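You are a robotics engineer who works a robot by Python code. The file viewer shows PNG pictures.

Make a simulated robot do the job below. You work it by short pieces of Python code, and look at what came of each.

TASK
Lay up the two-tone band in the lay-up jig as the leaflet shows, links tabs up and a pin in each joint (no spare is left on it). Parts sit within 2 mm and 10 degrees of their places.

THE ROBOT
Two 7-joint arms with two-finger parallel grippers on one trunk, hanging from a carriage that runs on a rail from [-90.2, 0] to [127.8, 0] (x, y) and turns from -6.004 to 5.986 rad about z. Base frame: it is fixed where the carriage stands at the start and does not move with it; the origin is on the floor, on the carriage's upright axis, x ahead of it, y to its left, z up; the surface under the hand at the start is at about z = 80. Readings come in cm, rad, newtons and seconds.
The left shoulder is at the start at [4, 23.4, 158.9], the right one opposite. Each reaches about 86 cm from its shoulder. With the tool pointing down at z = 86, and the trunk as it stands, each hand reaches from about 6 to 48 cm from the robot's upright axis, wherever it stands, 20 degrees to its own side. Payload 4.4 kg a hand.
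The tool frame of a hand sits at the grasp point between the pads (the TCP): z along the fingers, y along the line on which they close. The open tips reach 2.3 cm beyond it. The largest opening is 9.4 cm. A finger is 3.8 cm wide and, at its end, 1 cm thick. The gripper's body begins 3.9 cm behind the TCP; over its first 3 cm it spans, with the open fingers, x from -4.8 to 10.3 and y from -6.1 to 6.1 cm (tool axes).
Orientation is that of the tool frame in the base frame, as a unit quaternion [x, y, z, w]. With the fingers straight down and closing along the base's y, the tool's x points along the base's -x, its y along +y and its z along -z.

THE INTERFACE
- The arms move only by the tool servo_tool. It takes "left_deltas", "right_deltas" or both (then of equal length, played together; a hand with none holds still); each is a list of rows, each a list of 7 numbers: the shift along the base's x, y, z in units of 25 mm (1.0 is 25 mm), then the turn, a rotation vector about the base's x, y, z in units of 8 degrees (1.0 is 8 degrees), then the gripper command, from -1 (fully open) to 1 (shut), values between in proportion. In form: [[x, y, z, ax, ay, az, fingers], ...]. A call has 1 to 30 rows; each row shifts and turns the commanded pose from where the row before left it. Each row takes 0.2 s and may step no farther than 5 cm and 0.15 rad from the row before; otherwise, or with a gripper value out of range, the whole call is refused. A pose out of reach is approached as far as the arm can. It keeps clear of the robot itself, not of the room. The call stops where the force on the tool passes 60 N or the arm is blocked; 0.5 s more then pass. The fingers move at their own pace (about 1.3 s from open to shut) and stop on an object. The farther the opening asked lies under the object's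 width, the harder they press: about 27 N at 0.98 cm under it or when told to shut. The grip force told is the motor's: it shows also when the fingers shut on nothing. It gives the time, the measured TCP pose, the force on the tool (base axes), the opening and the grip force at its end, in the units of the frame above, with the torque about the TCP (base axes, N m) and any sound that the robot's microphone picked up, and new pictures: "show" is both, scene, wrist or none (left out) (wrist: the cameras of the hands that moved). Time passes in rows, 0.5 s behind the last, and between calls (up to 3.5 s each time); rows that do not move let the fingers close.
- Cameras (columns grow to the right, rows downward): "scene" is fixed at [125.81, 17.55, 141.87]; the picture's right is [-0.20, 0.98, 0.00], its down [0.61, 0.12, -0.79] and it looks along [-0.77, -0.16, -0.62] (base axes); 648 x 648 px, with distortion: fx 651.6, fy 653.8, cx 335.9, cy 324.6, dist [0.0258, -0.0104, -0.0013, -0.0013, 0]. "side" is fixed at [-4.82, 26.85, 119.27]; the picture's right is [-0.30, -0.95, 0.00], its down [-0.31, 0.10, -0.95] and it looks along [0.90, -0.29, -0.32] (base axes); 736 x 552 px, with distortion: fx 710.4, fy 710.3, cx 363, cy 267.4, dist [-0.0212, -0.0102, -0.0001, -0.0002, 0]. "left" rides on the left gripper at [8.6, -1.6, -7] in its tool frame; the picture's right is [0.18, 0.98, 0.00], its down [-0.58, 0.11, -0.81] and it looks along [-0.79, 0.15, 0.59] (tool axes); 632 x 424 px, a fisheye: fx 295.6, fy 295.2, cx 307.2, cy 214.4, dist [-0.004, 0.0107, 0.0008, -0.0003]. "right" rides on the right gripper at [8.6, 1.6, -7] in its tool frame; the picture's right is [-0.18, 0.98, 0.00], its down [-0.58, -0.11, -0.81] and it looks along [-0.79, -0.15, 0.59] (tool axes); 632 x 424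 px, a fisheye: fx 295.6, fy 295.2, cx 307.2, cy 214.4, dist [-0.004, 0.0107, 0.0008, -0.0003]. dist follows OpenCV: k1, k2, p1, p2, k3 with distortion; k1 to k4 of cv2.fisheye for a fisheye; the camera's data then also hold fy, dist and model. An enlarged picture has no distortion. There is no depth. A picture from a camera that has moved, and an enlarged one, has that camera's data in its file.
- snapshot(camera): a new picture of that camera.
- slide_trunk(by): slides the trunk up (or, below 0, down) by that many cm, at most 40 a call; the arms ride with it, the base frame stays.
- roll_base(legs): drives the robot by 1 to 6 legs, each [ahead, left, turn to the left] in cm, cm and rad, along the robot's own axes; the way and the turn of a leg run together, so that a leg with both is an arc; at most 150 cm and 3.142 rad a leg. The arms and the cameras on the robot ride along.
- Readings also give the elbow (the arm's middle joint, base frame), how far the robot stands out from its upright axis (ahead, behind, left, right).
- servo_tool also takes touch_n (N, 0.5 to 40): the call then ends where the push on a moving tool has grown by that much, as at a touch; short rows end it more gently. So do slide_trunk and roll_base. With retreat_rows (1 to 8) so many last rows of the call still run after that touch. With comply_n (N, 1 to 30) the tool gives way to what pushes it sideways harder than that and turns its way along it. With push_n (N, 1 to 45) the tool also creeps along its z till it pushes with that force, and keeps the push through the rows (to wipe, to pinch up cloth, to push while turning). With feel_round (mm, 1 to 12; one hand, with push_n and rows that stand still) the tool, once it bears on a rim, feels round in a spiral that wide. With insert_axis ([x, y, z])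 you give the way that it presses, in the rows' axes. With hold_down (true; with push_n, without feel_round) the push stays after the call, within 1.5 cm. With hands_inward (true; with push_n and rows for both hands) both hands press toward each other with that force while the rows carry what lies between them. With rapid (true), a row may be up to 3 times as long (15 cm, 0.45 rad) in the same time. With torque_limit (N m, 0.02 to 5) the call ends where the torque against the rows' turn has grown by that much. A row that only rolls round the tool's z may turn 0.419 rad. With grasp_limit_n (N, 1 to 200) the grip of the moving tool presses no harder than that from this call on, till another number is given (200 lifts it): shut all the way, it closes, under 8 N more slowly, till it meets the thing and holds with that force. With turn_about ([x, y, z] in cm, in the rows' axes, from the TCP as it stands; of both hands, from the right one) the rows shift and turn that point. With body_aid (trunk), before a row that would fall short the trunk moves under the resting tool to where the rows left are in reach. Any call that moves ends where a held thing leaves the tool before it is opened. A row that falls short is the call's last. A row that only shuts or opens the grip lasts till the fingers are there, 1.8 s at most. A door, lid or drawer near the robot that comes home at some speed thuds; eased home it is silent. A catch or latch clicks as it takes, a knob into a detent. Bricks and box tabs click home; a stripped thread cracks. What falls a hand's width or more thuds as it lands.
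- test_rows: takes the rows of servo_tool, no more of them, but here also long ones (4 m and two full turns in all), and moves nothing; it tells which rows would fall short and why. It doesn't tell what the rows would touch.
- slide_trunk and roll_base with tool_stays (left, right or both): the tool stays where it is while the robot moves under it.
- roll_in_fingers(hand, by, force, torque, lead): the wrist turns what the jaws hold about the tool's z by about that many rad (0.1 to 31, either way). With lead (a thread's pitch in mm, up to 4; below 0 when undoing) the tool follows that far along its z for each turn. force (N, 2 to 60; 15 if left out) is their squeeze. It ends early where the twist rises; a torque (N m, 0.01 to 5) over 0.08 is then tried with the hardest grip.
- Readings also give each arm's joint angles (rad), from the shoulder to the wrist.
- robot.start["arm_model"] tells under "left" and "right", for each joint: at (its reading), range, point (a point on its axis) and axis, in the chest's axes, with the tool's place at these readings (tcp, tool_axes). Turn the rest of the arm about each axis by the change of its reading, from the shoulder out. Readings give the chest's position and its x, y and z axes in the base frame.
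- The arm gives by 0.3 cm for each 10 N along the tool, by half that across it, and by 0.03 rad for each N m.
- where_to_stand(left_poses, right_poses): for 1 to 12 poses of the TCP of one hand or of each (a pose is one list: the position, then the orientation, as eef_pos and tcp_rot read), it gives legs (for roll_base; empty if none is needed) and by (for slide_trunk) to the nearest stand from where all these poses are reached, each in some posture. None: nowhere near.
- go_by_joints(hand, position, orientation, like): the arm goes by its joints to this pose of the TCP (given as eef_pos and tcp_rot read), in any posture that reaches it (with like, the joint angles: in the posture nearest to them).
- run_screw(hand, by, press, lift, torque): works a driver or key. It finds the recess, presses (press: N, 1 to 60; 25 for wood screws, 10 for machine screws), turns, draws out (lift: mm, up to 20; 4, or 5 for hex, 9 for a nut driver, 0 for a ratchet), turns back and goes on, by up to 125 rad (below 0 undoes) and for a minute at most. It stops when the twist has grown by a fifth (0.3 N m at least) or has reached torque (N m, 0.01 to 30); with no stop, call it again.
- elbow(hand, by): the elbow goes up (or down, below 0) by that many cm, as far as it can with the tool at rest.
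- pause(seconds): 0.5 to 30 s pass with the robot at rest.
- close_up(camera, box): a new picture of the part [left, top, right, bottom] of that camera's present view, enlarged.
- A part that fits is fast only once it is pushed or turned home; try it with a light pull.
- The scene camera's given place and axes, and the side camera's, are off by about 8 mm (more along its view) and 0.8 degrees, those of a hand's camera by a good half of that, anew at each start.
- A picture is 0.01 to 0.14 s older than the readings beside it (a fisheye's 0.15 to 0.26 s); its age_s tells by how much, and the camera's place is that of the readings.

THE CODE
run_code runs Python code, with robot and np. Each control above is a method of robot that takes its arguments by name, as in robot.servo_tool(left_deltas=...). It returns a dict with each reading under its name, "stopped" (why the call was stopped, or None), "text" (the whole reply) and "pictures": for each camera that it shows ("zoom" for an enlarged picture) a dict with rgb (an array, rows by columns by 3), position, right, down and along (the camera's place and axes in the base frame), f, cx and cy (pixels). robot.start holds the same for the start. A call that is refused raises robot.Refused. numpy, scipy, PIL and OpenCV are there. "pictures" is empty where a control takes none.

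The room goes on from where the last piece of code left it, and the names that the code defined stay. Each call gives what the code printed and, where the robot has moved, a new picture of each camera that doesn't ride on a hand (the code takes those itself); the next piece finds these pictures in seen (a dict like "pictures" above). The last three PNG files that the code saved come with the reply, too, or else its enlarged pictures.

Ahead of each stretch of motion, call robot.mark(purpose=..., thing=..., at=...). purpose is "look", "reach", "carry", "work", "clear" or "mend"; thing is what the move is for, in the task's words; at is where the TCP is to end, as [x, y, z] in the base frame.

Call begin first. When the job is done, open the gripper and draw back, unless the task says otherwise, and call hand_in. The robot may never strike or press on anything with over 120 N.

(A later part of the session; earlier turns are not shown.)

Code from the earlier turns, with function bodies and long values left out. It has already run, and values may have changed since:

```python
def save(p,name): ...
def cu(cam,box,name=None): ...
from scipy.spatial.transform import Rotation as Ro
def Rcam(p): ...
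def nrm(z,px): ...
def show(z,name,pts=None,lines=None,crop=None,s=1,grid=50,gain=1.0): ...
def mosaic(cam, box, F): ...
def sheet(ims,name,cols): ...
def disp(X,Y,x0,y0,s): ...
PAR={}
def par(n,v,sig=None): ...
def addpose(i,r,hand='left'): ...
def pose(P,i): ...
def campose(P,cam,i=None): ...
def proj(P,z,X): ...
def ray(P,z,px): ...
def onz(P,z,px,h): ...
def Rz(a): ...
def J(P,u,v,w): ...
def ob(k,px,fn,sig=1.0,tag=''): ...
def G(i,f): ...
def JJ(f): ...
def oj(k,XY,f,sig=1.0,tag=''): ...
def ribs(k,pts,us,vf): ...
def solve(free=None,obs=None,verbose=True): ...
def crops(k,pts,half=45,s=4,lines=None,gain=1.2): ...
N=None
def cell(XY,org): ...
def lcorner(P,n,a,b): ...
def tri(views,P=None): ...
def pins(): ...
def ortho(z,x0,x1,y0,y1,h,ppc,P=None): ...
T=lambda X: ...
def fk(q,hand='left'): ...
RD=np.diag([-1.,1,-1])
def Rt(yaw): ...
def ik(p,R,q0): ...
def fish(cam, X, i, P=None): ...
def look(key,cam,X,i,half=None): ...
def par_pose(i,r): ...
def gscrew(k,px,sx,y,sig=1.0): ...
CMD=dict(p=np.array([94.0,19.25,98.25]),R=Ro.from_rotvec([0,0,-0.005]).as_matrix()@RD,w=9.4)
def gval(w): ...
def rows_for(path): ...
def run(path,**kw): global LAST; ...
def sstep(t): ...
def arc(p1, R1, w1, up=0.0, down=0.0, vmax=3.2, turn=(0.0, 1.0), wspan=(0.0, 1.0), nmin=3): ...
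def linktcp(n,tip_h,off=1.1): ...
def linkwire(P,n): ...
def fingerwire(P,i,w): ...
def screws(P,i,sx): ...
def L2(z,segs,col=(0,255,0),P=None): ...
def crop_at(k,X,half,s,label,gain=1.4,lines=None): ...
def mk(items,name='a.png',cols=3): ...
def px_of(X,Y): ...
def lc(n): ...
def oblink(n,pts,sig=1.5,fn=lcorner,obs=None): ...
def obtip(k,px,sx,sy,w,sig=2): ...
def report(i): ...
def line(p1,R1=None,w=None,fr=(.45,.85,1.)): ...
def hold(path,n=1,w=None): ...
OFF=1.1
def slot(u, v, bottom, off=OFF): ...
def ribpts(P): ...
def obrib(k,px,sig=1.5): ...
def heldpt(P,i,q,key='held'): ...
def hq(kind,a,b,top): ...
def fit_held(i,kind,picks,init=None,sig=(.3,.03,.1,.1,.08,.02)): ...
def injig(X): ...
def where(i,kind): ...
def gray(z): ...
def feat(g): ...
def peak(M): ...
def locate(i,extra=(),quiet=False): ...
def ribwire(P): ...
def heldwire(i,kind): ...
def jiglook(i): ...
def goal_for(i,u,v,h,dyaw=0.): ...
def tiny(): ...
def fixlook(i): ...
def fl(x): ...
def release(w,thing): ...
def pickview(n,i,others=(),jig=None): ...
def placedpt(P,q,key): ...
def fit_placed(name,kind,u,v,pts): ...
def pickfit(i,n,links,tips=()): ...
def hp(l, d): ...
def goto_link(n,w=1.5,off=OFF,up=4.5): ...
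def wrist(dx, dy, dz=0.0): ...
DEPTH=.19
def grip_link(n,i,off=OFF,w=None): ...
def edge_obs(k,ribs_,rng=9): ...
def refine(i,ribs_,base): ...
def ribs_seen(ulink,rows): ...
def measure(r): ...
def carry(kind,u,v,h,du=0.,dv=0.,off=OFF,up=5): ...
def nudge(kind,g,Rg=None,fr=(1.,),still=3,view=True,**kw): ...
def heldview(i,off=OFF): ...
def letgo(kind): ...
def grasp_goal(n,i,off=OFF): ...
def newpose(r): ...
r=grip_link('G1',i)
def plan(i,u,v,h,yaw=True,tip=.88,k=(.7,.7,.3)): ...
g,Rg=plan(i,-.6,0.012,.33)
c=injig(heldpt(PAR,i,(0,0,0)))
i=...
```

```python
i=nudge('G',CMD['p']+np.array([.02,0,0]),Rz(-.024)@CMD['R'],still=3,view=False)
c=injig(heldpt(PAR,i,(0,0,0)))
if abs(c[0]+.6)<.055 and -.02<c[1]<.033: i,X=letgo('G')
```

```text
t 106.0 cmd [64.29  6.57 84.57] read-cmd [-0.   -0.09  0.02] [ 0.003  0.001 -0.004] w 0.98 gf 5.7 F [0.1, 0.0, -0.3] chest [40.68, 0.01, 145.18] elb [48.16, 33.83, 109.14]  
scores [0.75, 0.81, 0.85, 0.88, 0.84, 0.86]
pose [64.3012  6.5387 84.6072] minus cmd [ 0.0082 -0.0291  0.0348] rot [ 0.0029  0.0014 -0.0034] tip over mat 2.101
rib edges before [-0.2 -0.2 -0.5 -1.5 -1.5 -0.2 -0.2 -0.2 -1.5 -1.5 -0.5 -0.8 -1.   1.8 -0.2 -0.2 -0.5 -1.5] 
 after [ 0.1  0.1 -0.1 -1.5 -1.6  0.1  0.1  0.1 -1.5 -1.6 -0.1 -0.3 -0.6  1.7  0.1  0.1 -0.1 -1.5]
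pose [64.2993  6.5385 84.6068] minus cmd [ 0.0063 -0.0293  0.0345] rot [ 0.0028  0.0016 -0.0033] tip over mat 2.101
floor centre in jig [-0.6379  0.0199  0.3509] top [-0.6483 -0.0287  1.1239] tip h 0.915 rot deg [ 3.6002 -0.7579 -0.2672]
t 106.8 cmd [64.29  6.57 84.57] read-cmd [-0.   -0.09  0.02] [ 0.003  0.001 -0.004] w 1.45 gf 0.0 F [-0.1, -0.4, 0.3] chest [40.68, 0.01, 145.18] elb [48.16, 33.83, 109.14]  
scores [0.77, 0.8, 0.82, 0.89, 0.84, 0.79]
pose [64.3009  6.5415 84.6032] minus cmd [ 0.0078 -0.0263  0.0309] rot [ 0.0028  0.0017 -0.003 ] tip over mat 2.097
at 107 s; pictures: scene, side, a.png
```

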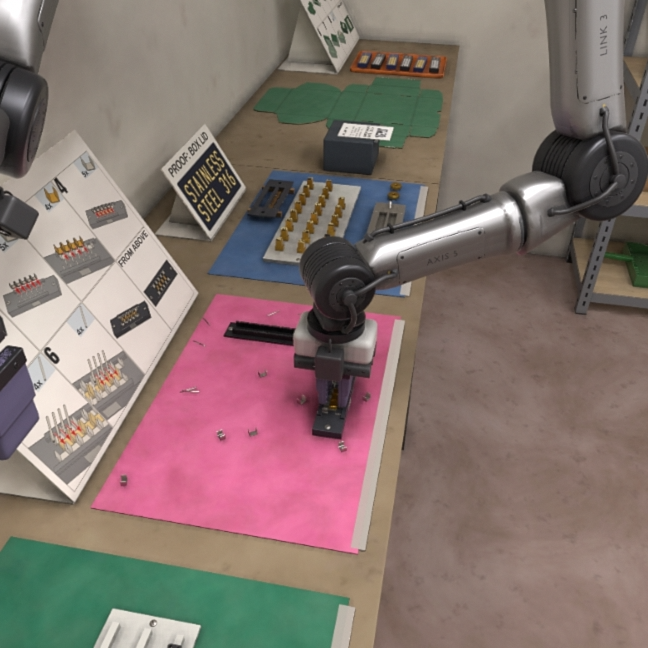

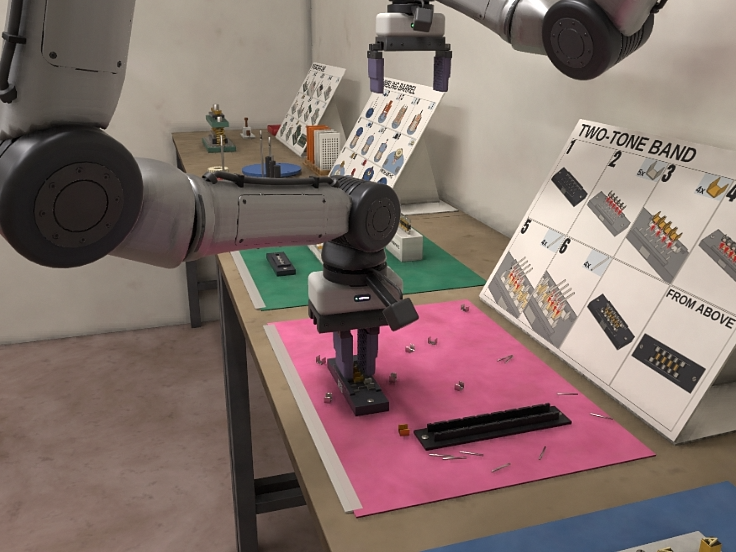

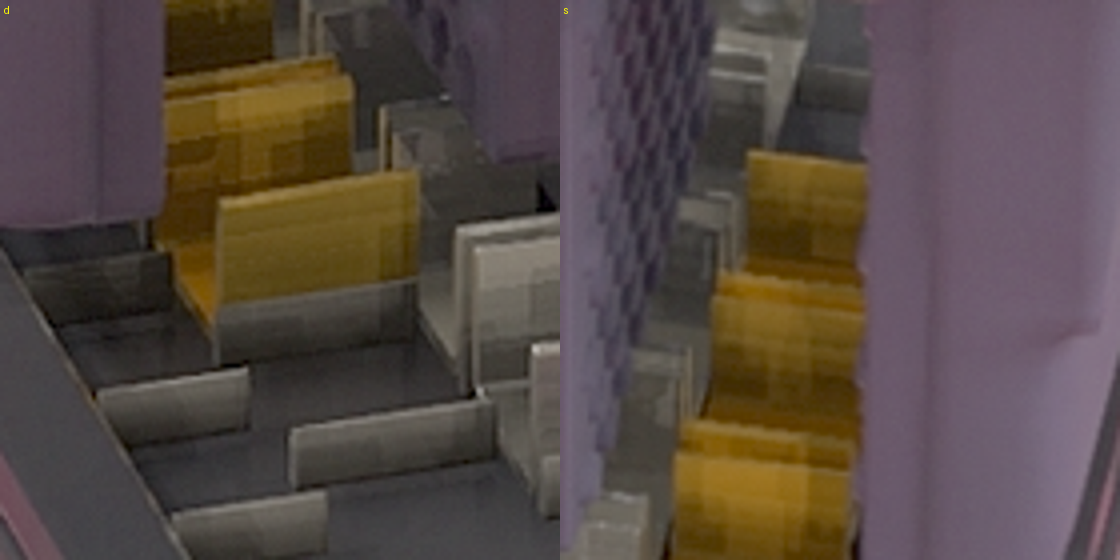

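```python
i=goto_link('G0',w=1.5,up=3.5); pickview('G0',i,[],(-.6,-.3))
```

```text
t 108.7 cmd [54.35  4.49 83.74] read-cmd [-0.07 -0.13  0.05] [ 0.002 -0.001 -0.   ] w 1.45 gf 0.0 F [-0.4, -1.0, -0.3] chest [40.71, -0.12, 145.19] elb [44.1, 34.21, 108.99]  
cell [(420, 420), 3]
at 109 s; pictures: scene, side, a.png
```

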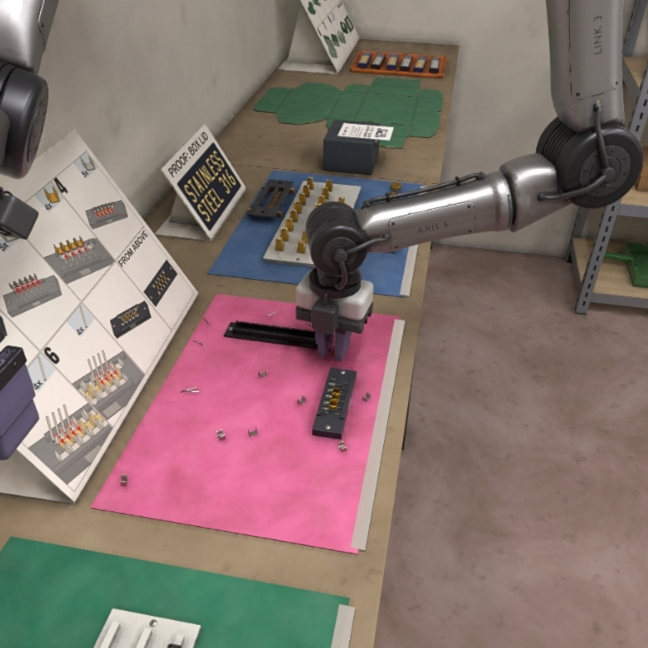

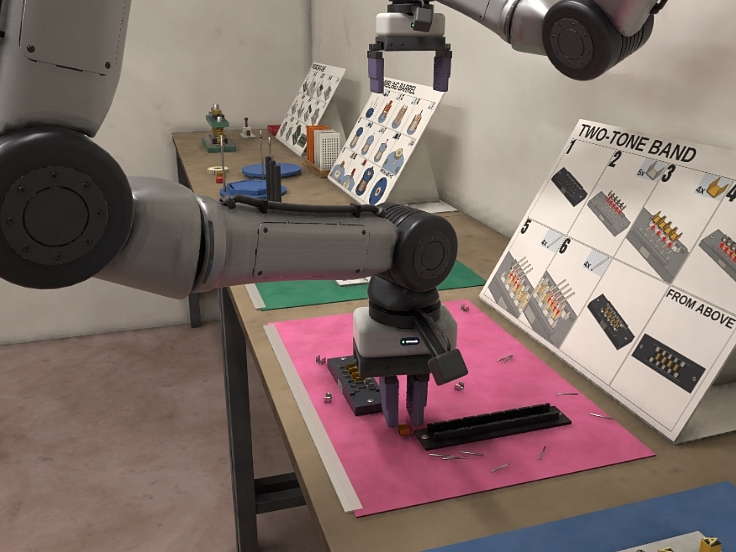

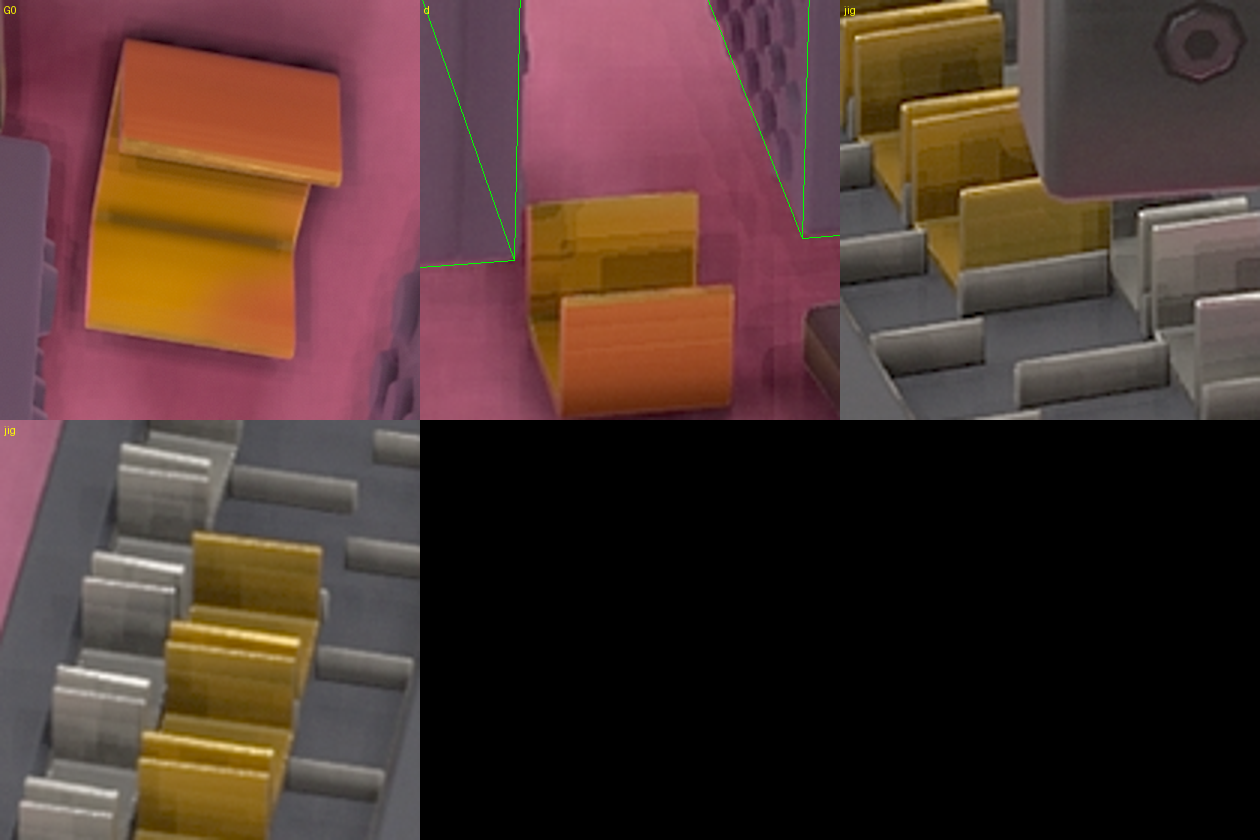

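```python
pickfit(i,'G0',{'G0':[(119,145),(341,182),(86,324),(293,357)]},[((519,260),1,1),((805,238),1,-1)])
r=grip_link('G0',i)
if r['left_width']>.84:
    i=carry('G',-1.8,0,.5,du=-.15,dv=.2,up=4.5); heldview(i)
```

```text
hl/l54 0.5; tip/d54 0.3
pose [54.3331  4.5246 83.7513] minus cmd [-0.0209  0.0394  0.0107] rot [ 0.0022 -0.0008  0.0003] tip over mat 1.246
sd [0.0189 0.0085 0.0198] link in tool [1.064  0.0024 2.7728]
final approach [ 0.0256  0.0064 -0.6361]
t 110.0 cmd [54.38  4.49 83.1 ] read-cmd [-0.14 -0.14 -0.07] [ 0.002 -0.001  0.001] w 0.91 gf 6.8 F [0.0, 0.2, 0.7] chest [40.71, -0.12, 145.19] elb [44.21, 33.85, 109.0]  
t 111.9 cmd [62.96  6.73 84.78] read-cmd [-0.14 -0.2  -0.12] [ 0.     0.001 -0.   ] w 0.9 gf 17.3 F [0.6, -0.3, -0.3] chest [40.73, -0.01, 145.2] elb [47.69, 34.21, 109.3]  
scores [0.67, 0.71, 0.76, 0.89, 0.82, 0.82]
pose [62.94    6.6051 84.7966] minus cmd [-0.0243 -0.128   0.0137] rot [ 0.0011  0.0018 -0.0002] tip over mat 2.291
rib edges before [ 0.2  0.   0.   0.7 -4.3  0.  -0.3 -0.5 -2. ] 
 after [ 0.5  0.2  0.1 -0.7 -2.7  0.1 -0.2 -0.5 -0.4]
pose [62.9393  6.6112 84.7957] minus cmd [-0.025  -0.1219  0.0127] rot [ 0.0022  0.0018 -0.0004] tip over mat 2.290
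cell [(798, 798), 2]
at 112 s; pictures: scene, side, a.png
```

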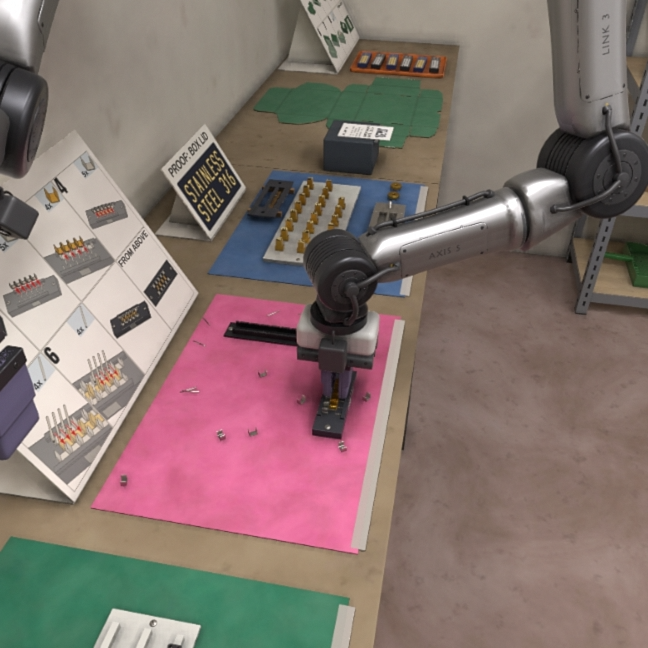

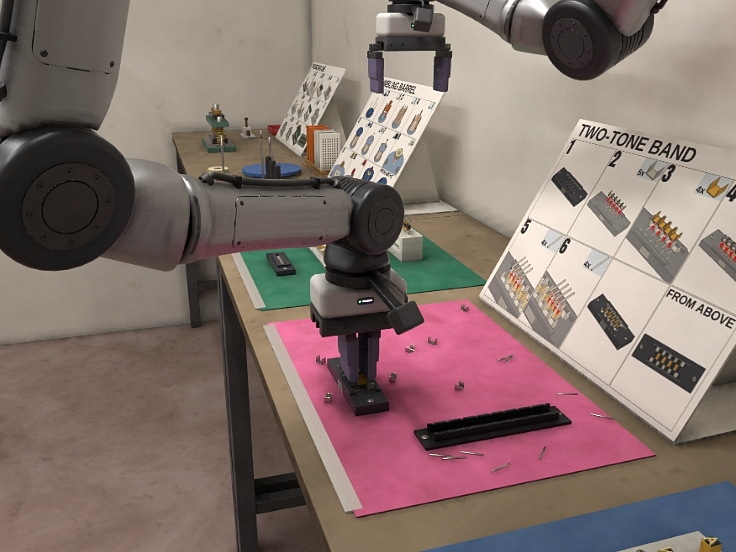

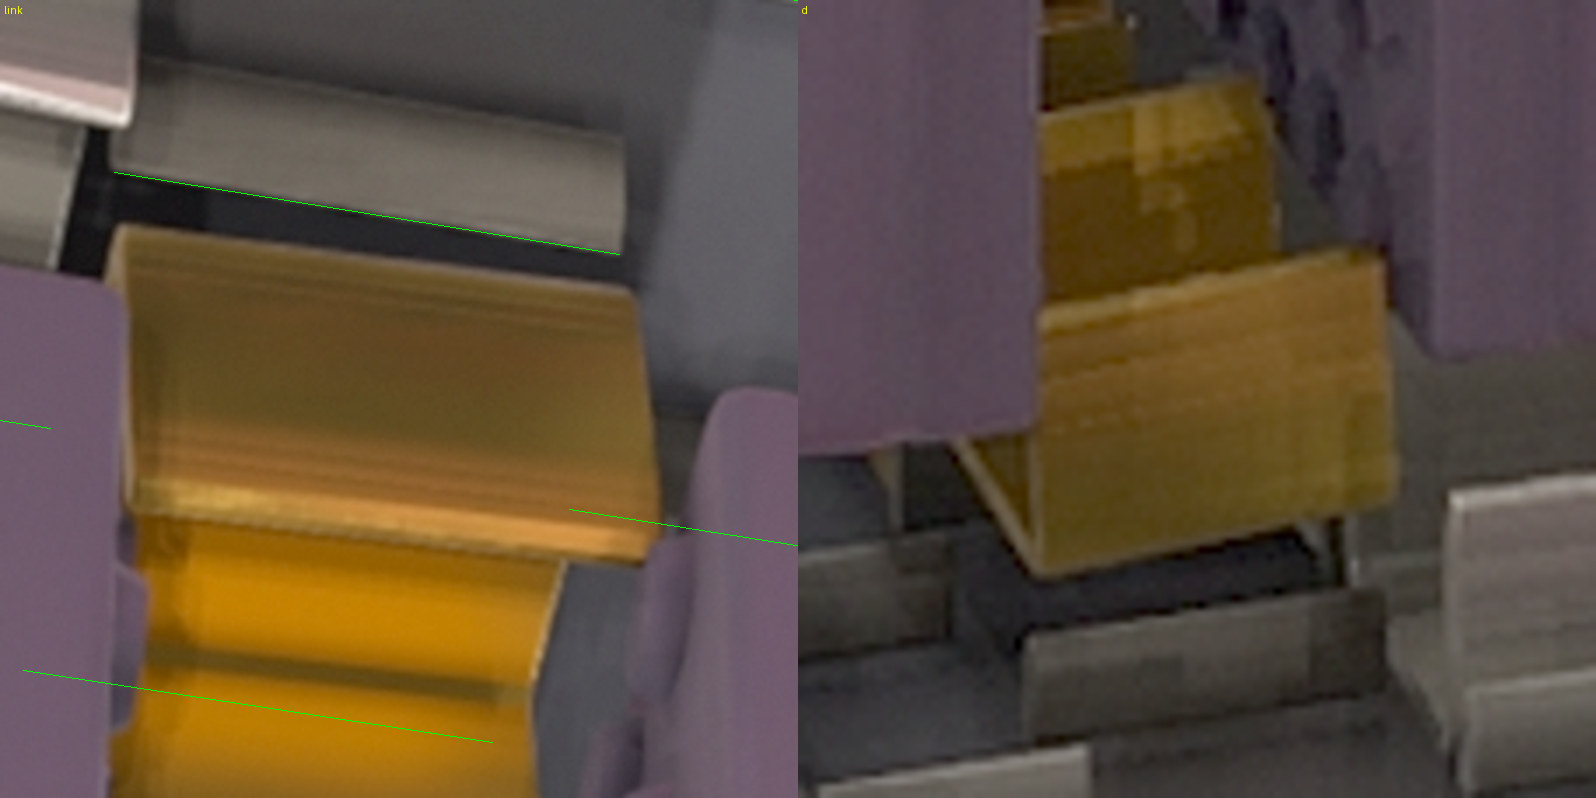

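```python
fit_held(i,'G',hp([(126,498),(662,553),(122,224),(636,290)],[(1382,252),(1036,316),(1399,498),(1042,577)]))
g,Rg=plan(i,-1.8,0.0,.33,k=(.7,.55,.3))
i=nudge('G',g,Rg,still=5)
```

```text
held/l55 0.7; held/d55 0.6
held [-1.1151 -0.0349 -2.8412 -0.0462 -0.0225  0.0181] [0.009  0.007  0.0105 0.0068 0.0104 0.0092]
floor centre in jig [-2.0123  0.0079  0.5632] top [-2.0294  0.0422  1.3369] tip h 1.104 rot deg [-2.5509 -1.2466  1.0295]
move [ 0.1958 -0.0741 -0.212 ] dyaw 0.0 h 0.33877051854436024
t 113.2 cmd [63.16  6.66 84.57] read-cmd [-0.06 -0.17  0.07] [ 0.     0.001 -0.   ] w 0.9 gf 17.0 F [0.1, -0.4, 0.2] chest [40.74, -0.01, 145.2] elb [47.74, 34.19, 109.43]  
scores [0.76, 0.72, 0.81, 0.9, 0.84, 0.89]
pose [63.1919  6.5679 84.6395] minus cmd [ 0.0318 -0.0911  0.0685] rot [ 0.0009  0.0007 -0.0008] tip over mat 2.134
rib edges before [-0.3 -0.3 -0.5 -0.7 -2.2 -0.5 -0.8 -1.   0. ] 
 after [ 0.3  0.2 -0.  -1.1 -2.   0.  -0.3 -0.5  0.3]
pose [63.189   6.5688 84.639 ] minus cmd [ 0.029  -0.0903  0.0681] rot [ 0.001   0.001  -0.0008] tip over mat 2.133
floor centre in jig [-1.7603 -0.0374  0.4057] top [-1.7781 -0.0021  1.1793] tip h 0.947 rot deg [-2.6207 -1.2908  1.0026]
at 113 s; pictures: scene, side, a.png
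```

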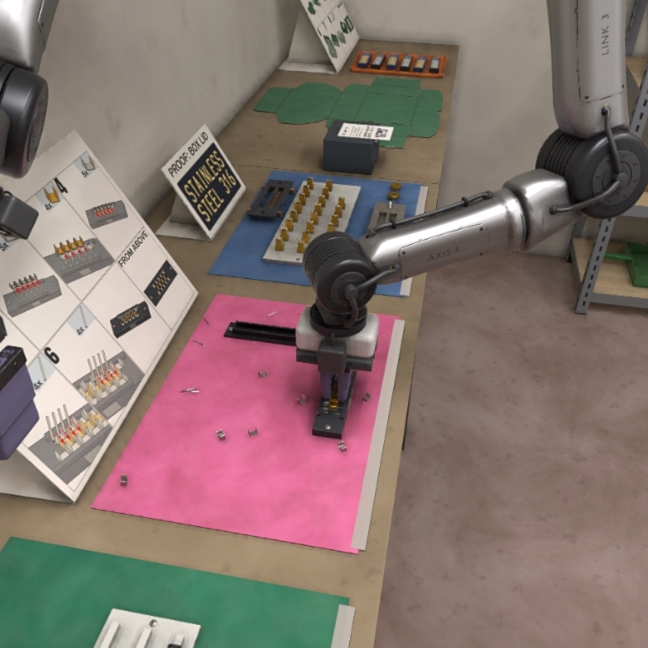

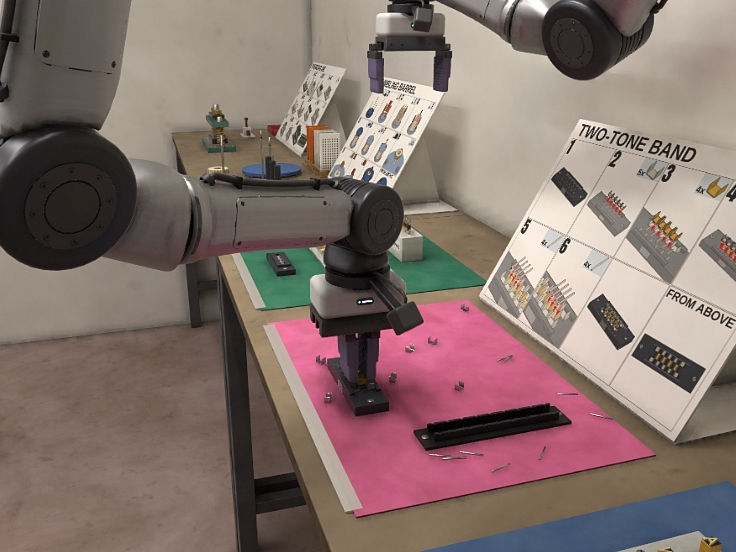

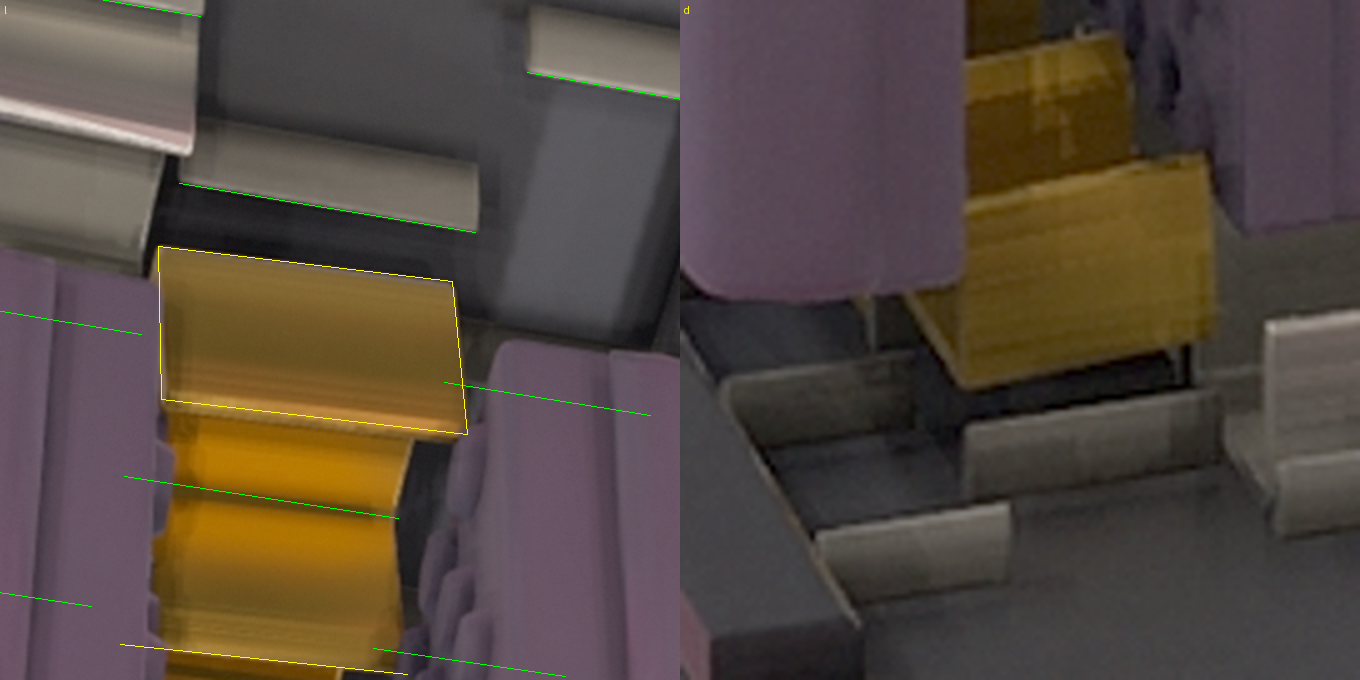

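```python
i=nudge('G',CMD['p']+np.array([-.01,0,-.02]),Rz(-.024)@CMD['R'],still=5,view=False)
c=injig(heldpt(PAR,i,(0,0,0)))
if abs(c[0]+1.8)<.055 and -.025<c[1]<.025: i,X=letgo('G')
```

```text
t 114.5 cmd [63.15  6.66 84.55] read-cmd [-0.11 -0.14 -0.04] [ 0.001  0.001 -0.002] w 0.9 gf 17.2 F [-0.6, -0.3, 0.1] chest [40.74, -0.01, 145.2] elb [48.03, 34.29, 109.08]  
scores [0.74, 0.71, 0.68, 0.9, 0.89, 0.89]
pose [63.0896  6.556  84.6352] minus cmd [-0.0605 -0.1031  0.0842] rot [ 0.0009  0.0013 -0.0025] tip over mat 2.129
rib edges before [ 0.5  0.3  0.5 -0.7 -2.   0.5  0.5  0.  -0.3] 
 after [ 0.1 -0.1  0.1 -1.  -1.7  0.1  0.1 -0.4  0. ]
pose [63.0919  6.5575 84.6351] minus cmd [-0.0582 -0.1016  0.0842] rot [ 0.0011  0.001  -0.0025] tip over mat 2.129
floor centre in jig [-1.8581 -0.0198  0.4019] top [-1.8749  0.0159  1.1755] tip h 0.943 rot deg [-2.6314 -1.2541 -0.4697]
at 115 s; pictures: scene, side, a.png
```

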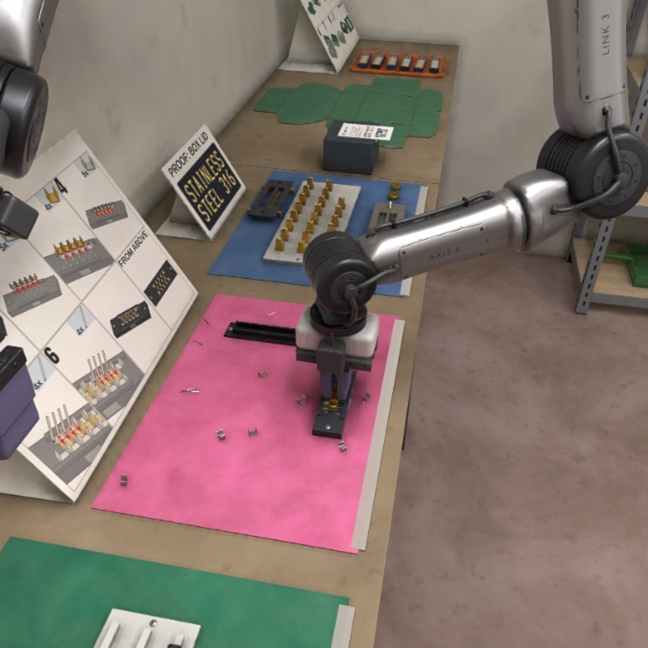

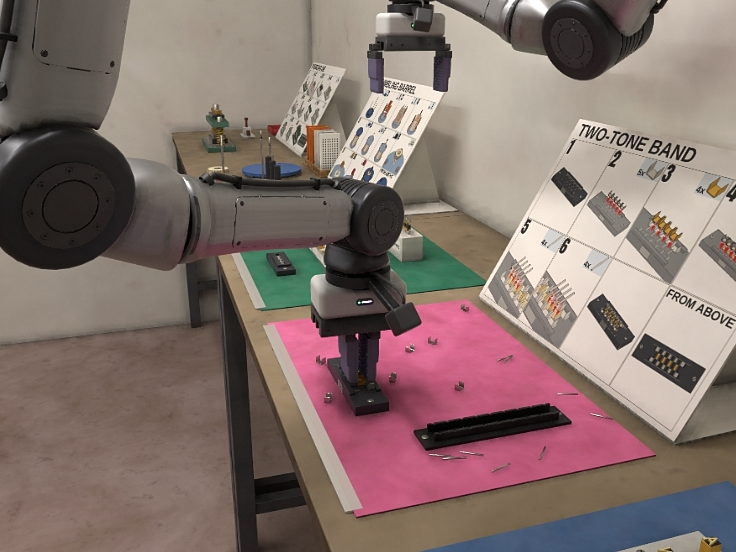

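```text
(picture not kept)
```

```python
i,X=letgo('G')
```

```text
t 115.3 cmd [63.15  6.66 84.55] read-cmd [-0.11 -0.14 -0.04] [ 0.001  0.001 -0.002] w 1.42 gf 0.0 F [0.3, -0.5, -0.1] chest [40.74, -0.01, 145.2] elb [48.03, 34.29, 109.08]  
scores [0.72, 0.66, 0.63, 0.87, 0.88, 0.91]
pose [63.0928  6.5517 84.633 ] minus cmd [-0.0573 -0.1073  0.0821] rot [ 0.0007  0.001  -0.0028] tip over mat 2.127
at 115 s; pictures: scene, side, a.png
```

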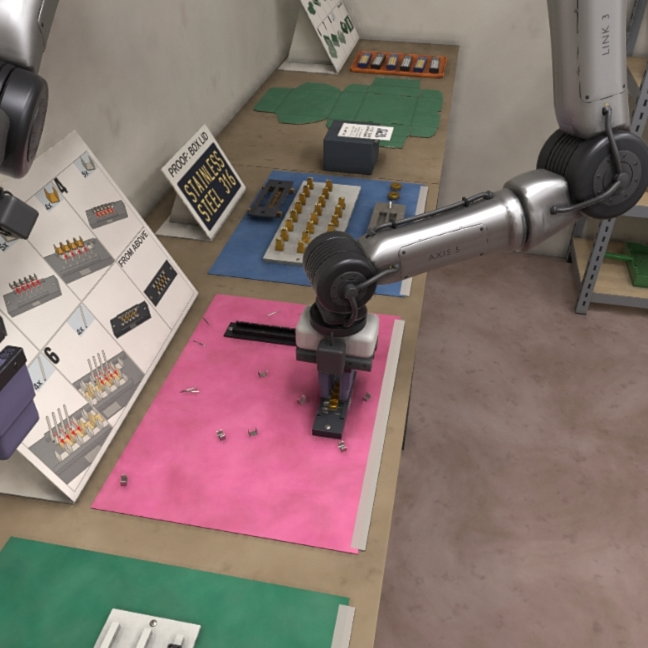

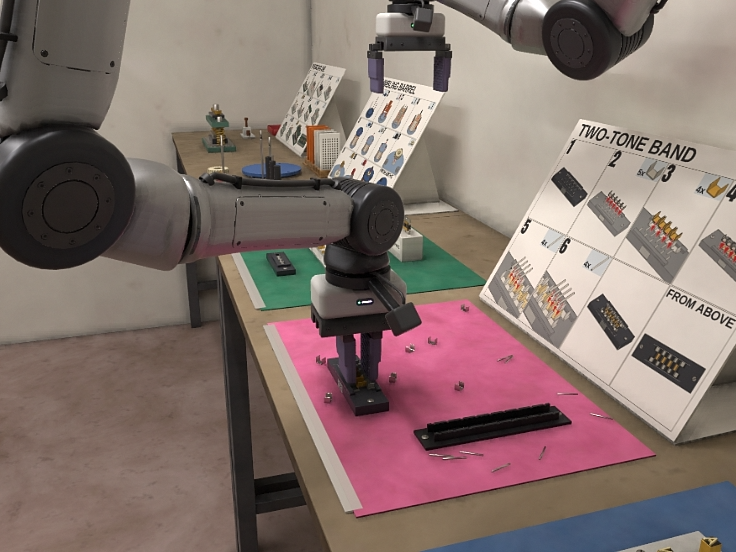

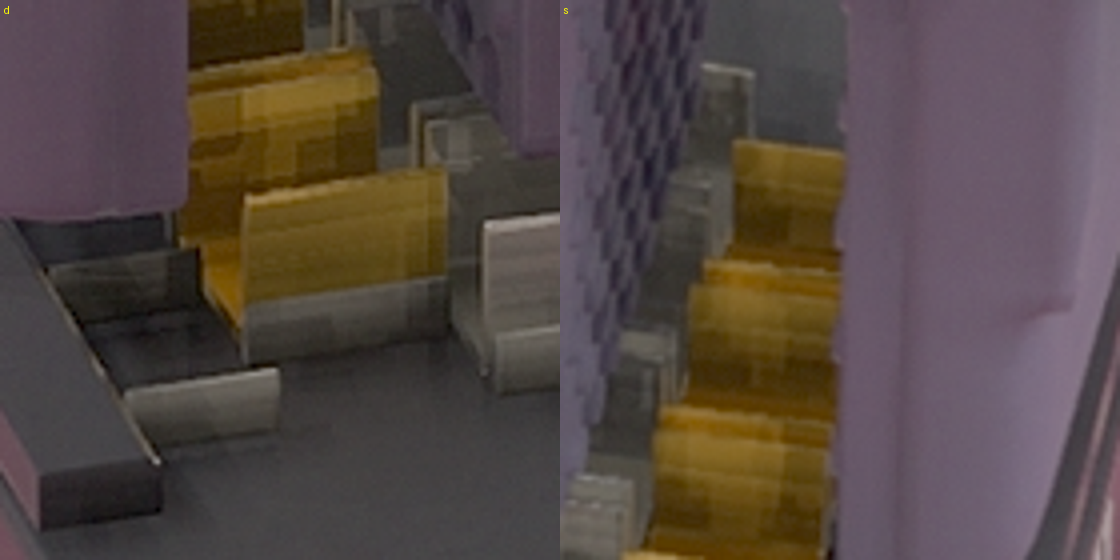

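```python
BIAS=np.array([0.0,-0.02,0.02])
i=goto_link('S3',up=3.5); pickview('S3',i,[],(-1.2,0))
```

```text
t 117.4 cmd [72.16  9.49 83.71] read-cmd [-0.13 -0.01  0.02] [-0.     0.003  0.001] w 1.51 gf 0.0 F [0.2, 0.3, -0.2] chest [40.74, -0.01, 145.22] elb [49.75, 31.4, 108.6]  
cell [(420, 420), 3]
at 117 s; pictures: scene, side, a.png
```

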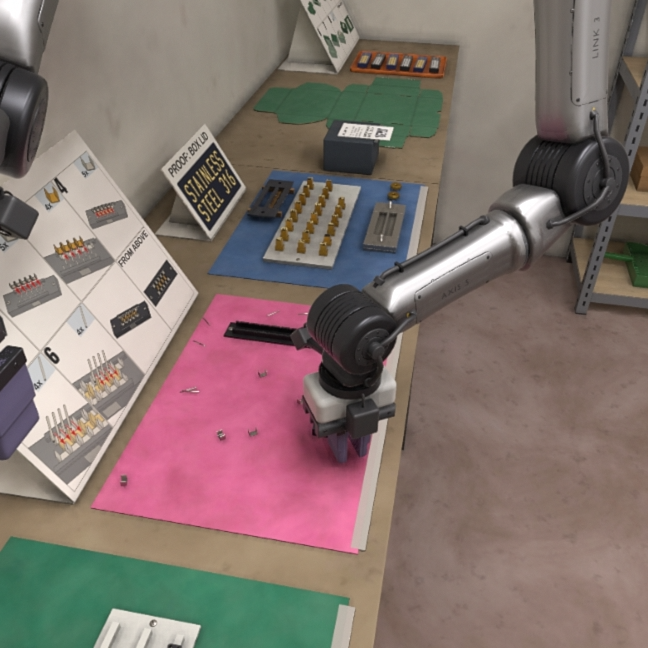

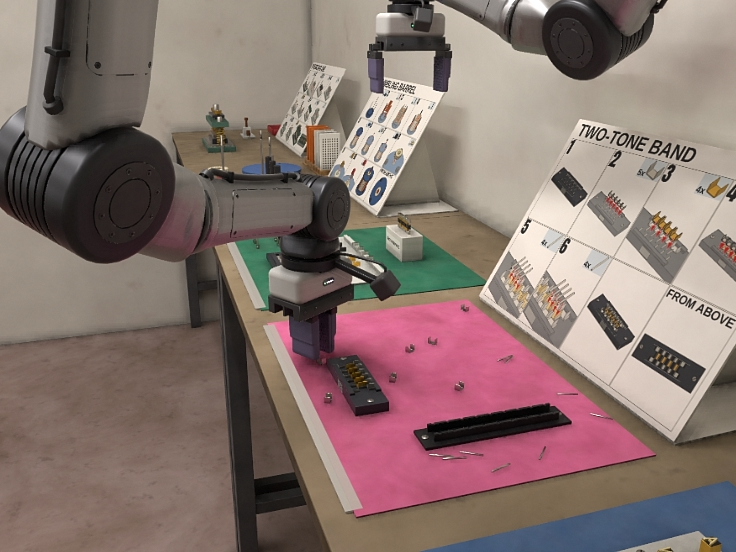

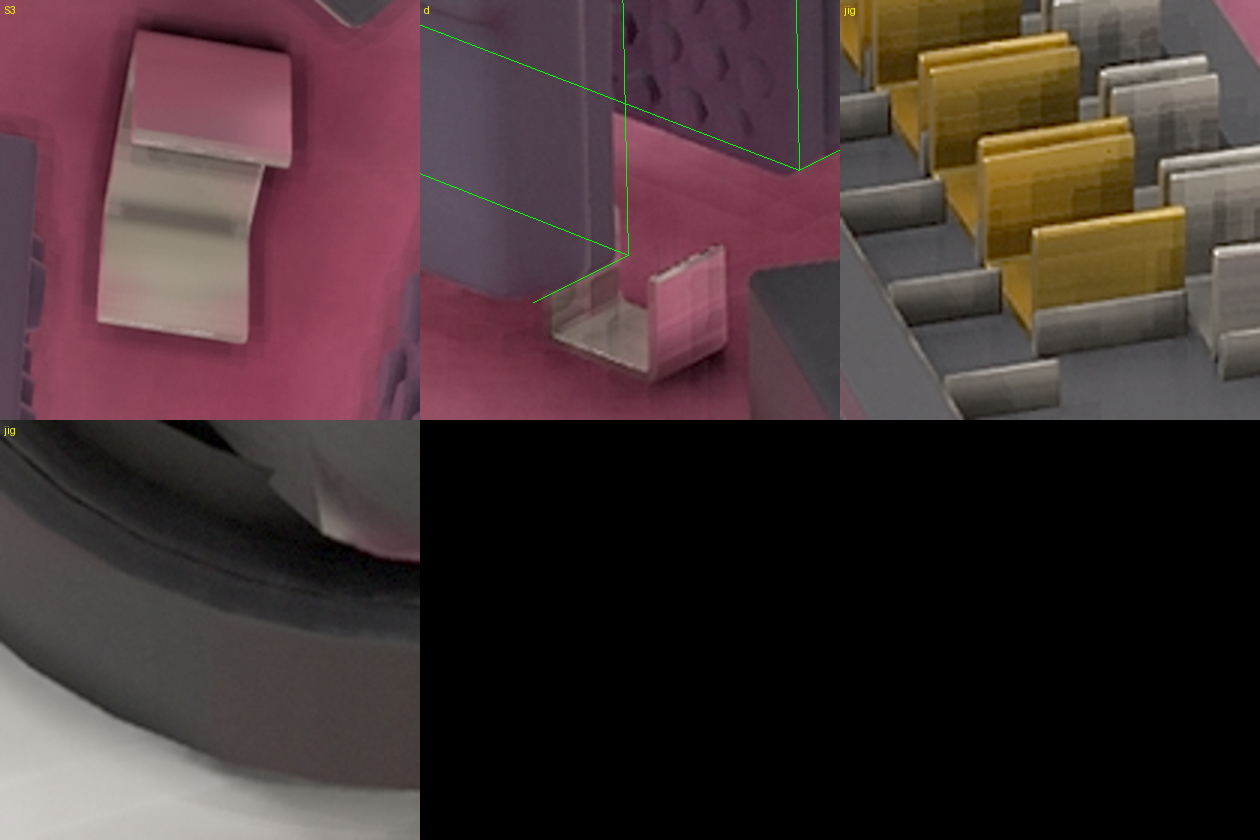

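```python
pickfit(i,'S3',{'S3':[(131,141),(290,164),(98,319),(246,341)]},[((615,259),1,1),((788,174),1,-1)])
def grasp_goal(n,i,off=OFF):
    p,R=pose(PAR,i); goal,Rg=linktcp(n,PAR[n[0]+'d'][2]-DEPTH,off)
    dyaw=Ro.from_matrix(Rg@R.T).as_rotvec()[2]; o=p-CMD['p']; k=np.array([.75,.75,.4]); o=k*o+(1-k)*np.array([.01,0,0])
    return goal-o,Rz(dyaw)@CMD['R']
r=grip_link('S3',i)
if r['left_width']>.56:
    i=carry('S',2.4,.862,.5,du=0,dv=.2,up=4.5); heldview(i)
```

```text
hl/l59 0.7; tip/d59 0.4
pose [72.1307  9.5492 83.7173] minus cmd [-0.0271  0.0624  0.0105] rot [0.0002 0.0032 0.0002] tip over mat 1.212
sd [0.0126 0.0108 0.0148] link in tool [ 1.1161 -0.0858  2.7427]
final approach [ 0.0178 -0.0668 -0.6242]
t 119.1 cmd [72.18  9.42 83.08] read-cmd [-0.05 -0.04 -0.07] [-0.002  0.002 -0.   ] w 0.64 gf 14.3 F [-0.2, -0.8, 0.0] chest [40.74, -0.01, 145.22] elb [49.8, 31.05, 108.59]  
t 121.2 cmd [67.33  7.65 84.75] read-cmd [-0.1  -0.19  0.08] [-0.002 -0.001  0.004] w 0.64 gf 15.0 F [0.0, 0.0, -0.4] chest [40.74, -0.02, 145.2] elb [50.36, 34.1, 109.5]  
scores [0.87, 0.8, 0.79, 0.92, 0.89, 0.9]
pose [67.3167  7.5544 84.874 ] minus cmd [-0.0179 -0.0995  0.121 ] rot [-0.0009 -0.0014  0.0029] tip over mat 2.368
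rib edges before [ 2.3  2.2  2.3 -3.3  2.3  2.   2. ] 
 after [ 0.1  0.1  0.1 -1.8  0.3  0.   0. ]
pose [67.3283  7.5604 84.8745] minus cmd [-0.0062 -0.0935  0.1215] rot [ 0.0002 -0.0029  0.0027] tip over mat 2.369
cell [(798, 798), 2]
at 121 s; pictures: scene, side, a.png
```

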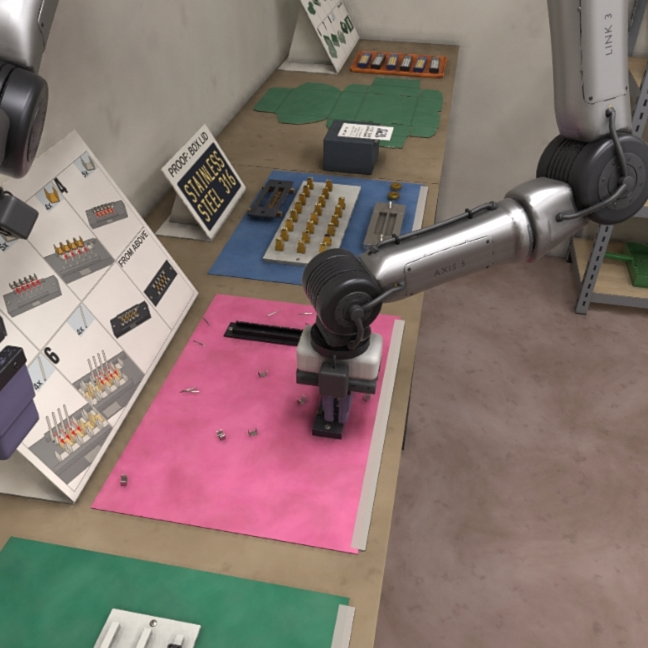

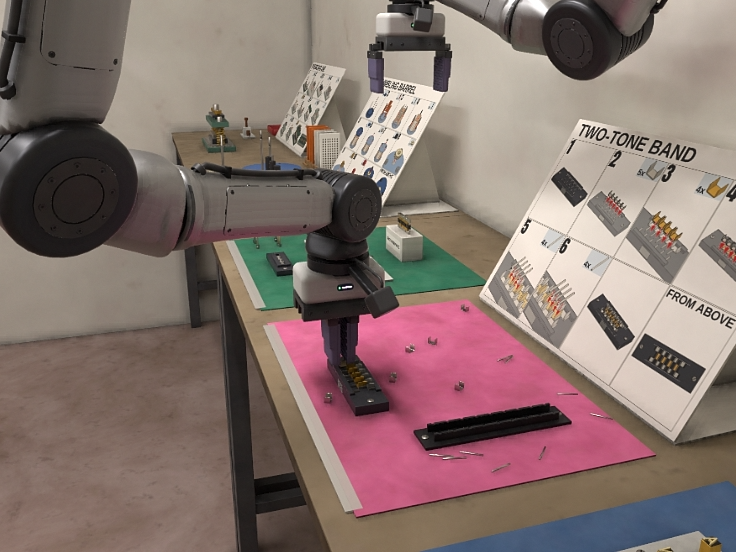

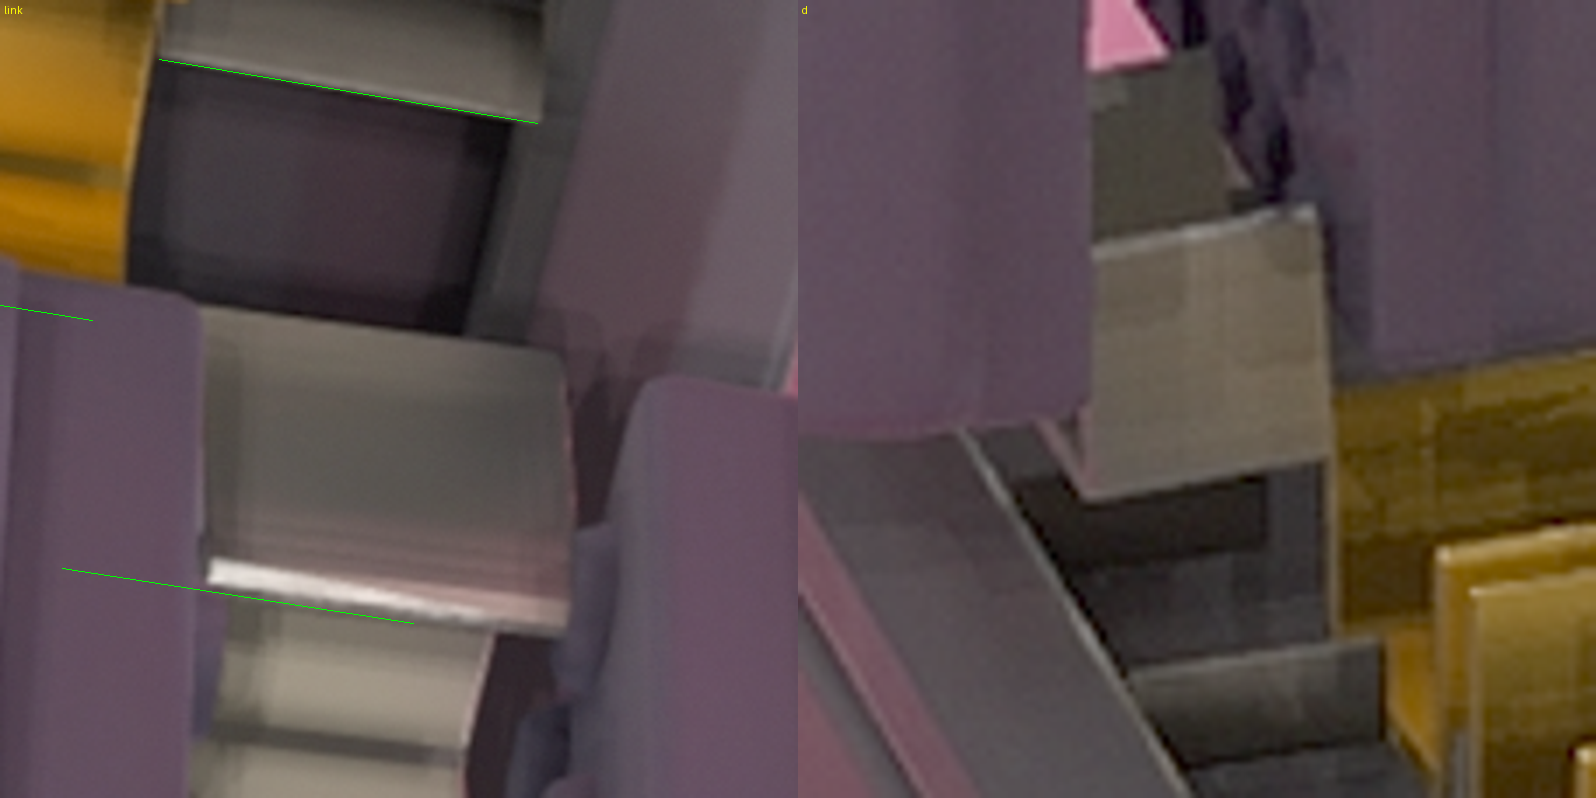

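```python
fit_held(i,'S',hp([(203,578),(575,627),N,(562,352)],[(1316,207),N,(1335,455),(1088,502)]))
def plan(i,u,v,h,yaw=True,tip=.88,k=(.75,.8,.6)):
    rot=Ro.from_matrix(pose(PAR,i)[1]@RD@Ro.from_rotvec(PAR['held'][3:]).as_matrix()).as_rotvec()
    dy=-rot[2] if yaw and abs(rot[2])>.025 else 0.
    hang=-PAR['held'][2]-2.3; h=max(h,tip-hang)
    g,Rg=goal_for(i,u,v,h,dy); o=pose(PAR,i)[0]-CMD['p']; g=g+(1-np.array(k))*(o-np.array([.01,0,.01])); print('move',g-CMD['p'],'dyaw',dy,'h',h); return g,Rg
g,Rg=plan(i,2.4,.865,.33,tip=.89)
i=nudge('S',g,Rg,still=5)
```

```text
held/l60 0.5; held/d60 0.4
held [-1.0657 -0.0324 -2.7277 -0.0378  0.0034 -0.0015] [0.0126 0.0088 0.0107 0.0082 0.0127 0.0126]
floor centre in jig [2.4388 0.9519 0.7506] top [2.4384 0.9813 1.5209] tip h 1.182 rot deg [-2.1856 -0.0306  0.0768]
move [-0.0429 -0.1055 -0.2437] dyaw 0.0 h 0.46227686401794565
t 122.5 cmd [67.29  7.55 84.51] read-cmd [-0.1  -0.23  0.08] [-0.002 -0.001  0.006] w 0.64 gf 14.7 F [0.8, 0.7, 0.0] chest [40.74, -0.01, 145.2] elb [49.84, 33.84, 109.47]  
scores [0.9, 0.86, 0.85, 0.88, 0.92, 0.86]
pose [67.2291  7.5432 84.5758] minus cmd [-0.0625 -0.0051  0.0665] rot [-0.0008 -0.0021  0.0036] tip over mat 2.070
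rib edges before [ 0.7  0.8  0.3 -2.3  0.8  0.8  0.5 -3. ] 
 after [ 0.2  0.2 -0.4 -0.5  0.3  0.2 -0.  -1.4]
pose [67.2328  7.5499 84.5752] minus cmd [-0.0589  0.0016  0.066 ] rot [ 0.0004 -0.0026  0.0033] tip over mat 2.069
floor centre in jig [2.3425 0.9412 0.4516] top [2.3423 0.9705 1.2219] tip h 0.883 rot deg [-2.1755 -0.0154  0.1103]
at 123 s; pictures: scene, side, a.png
```

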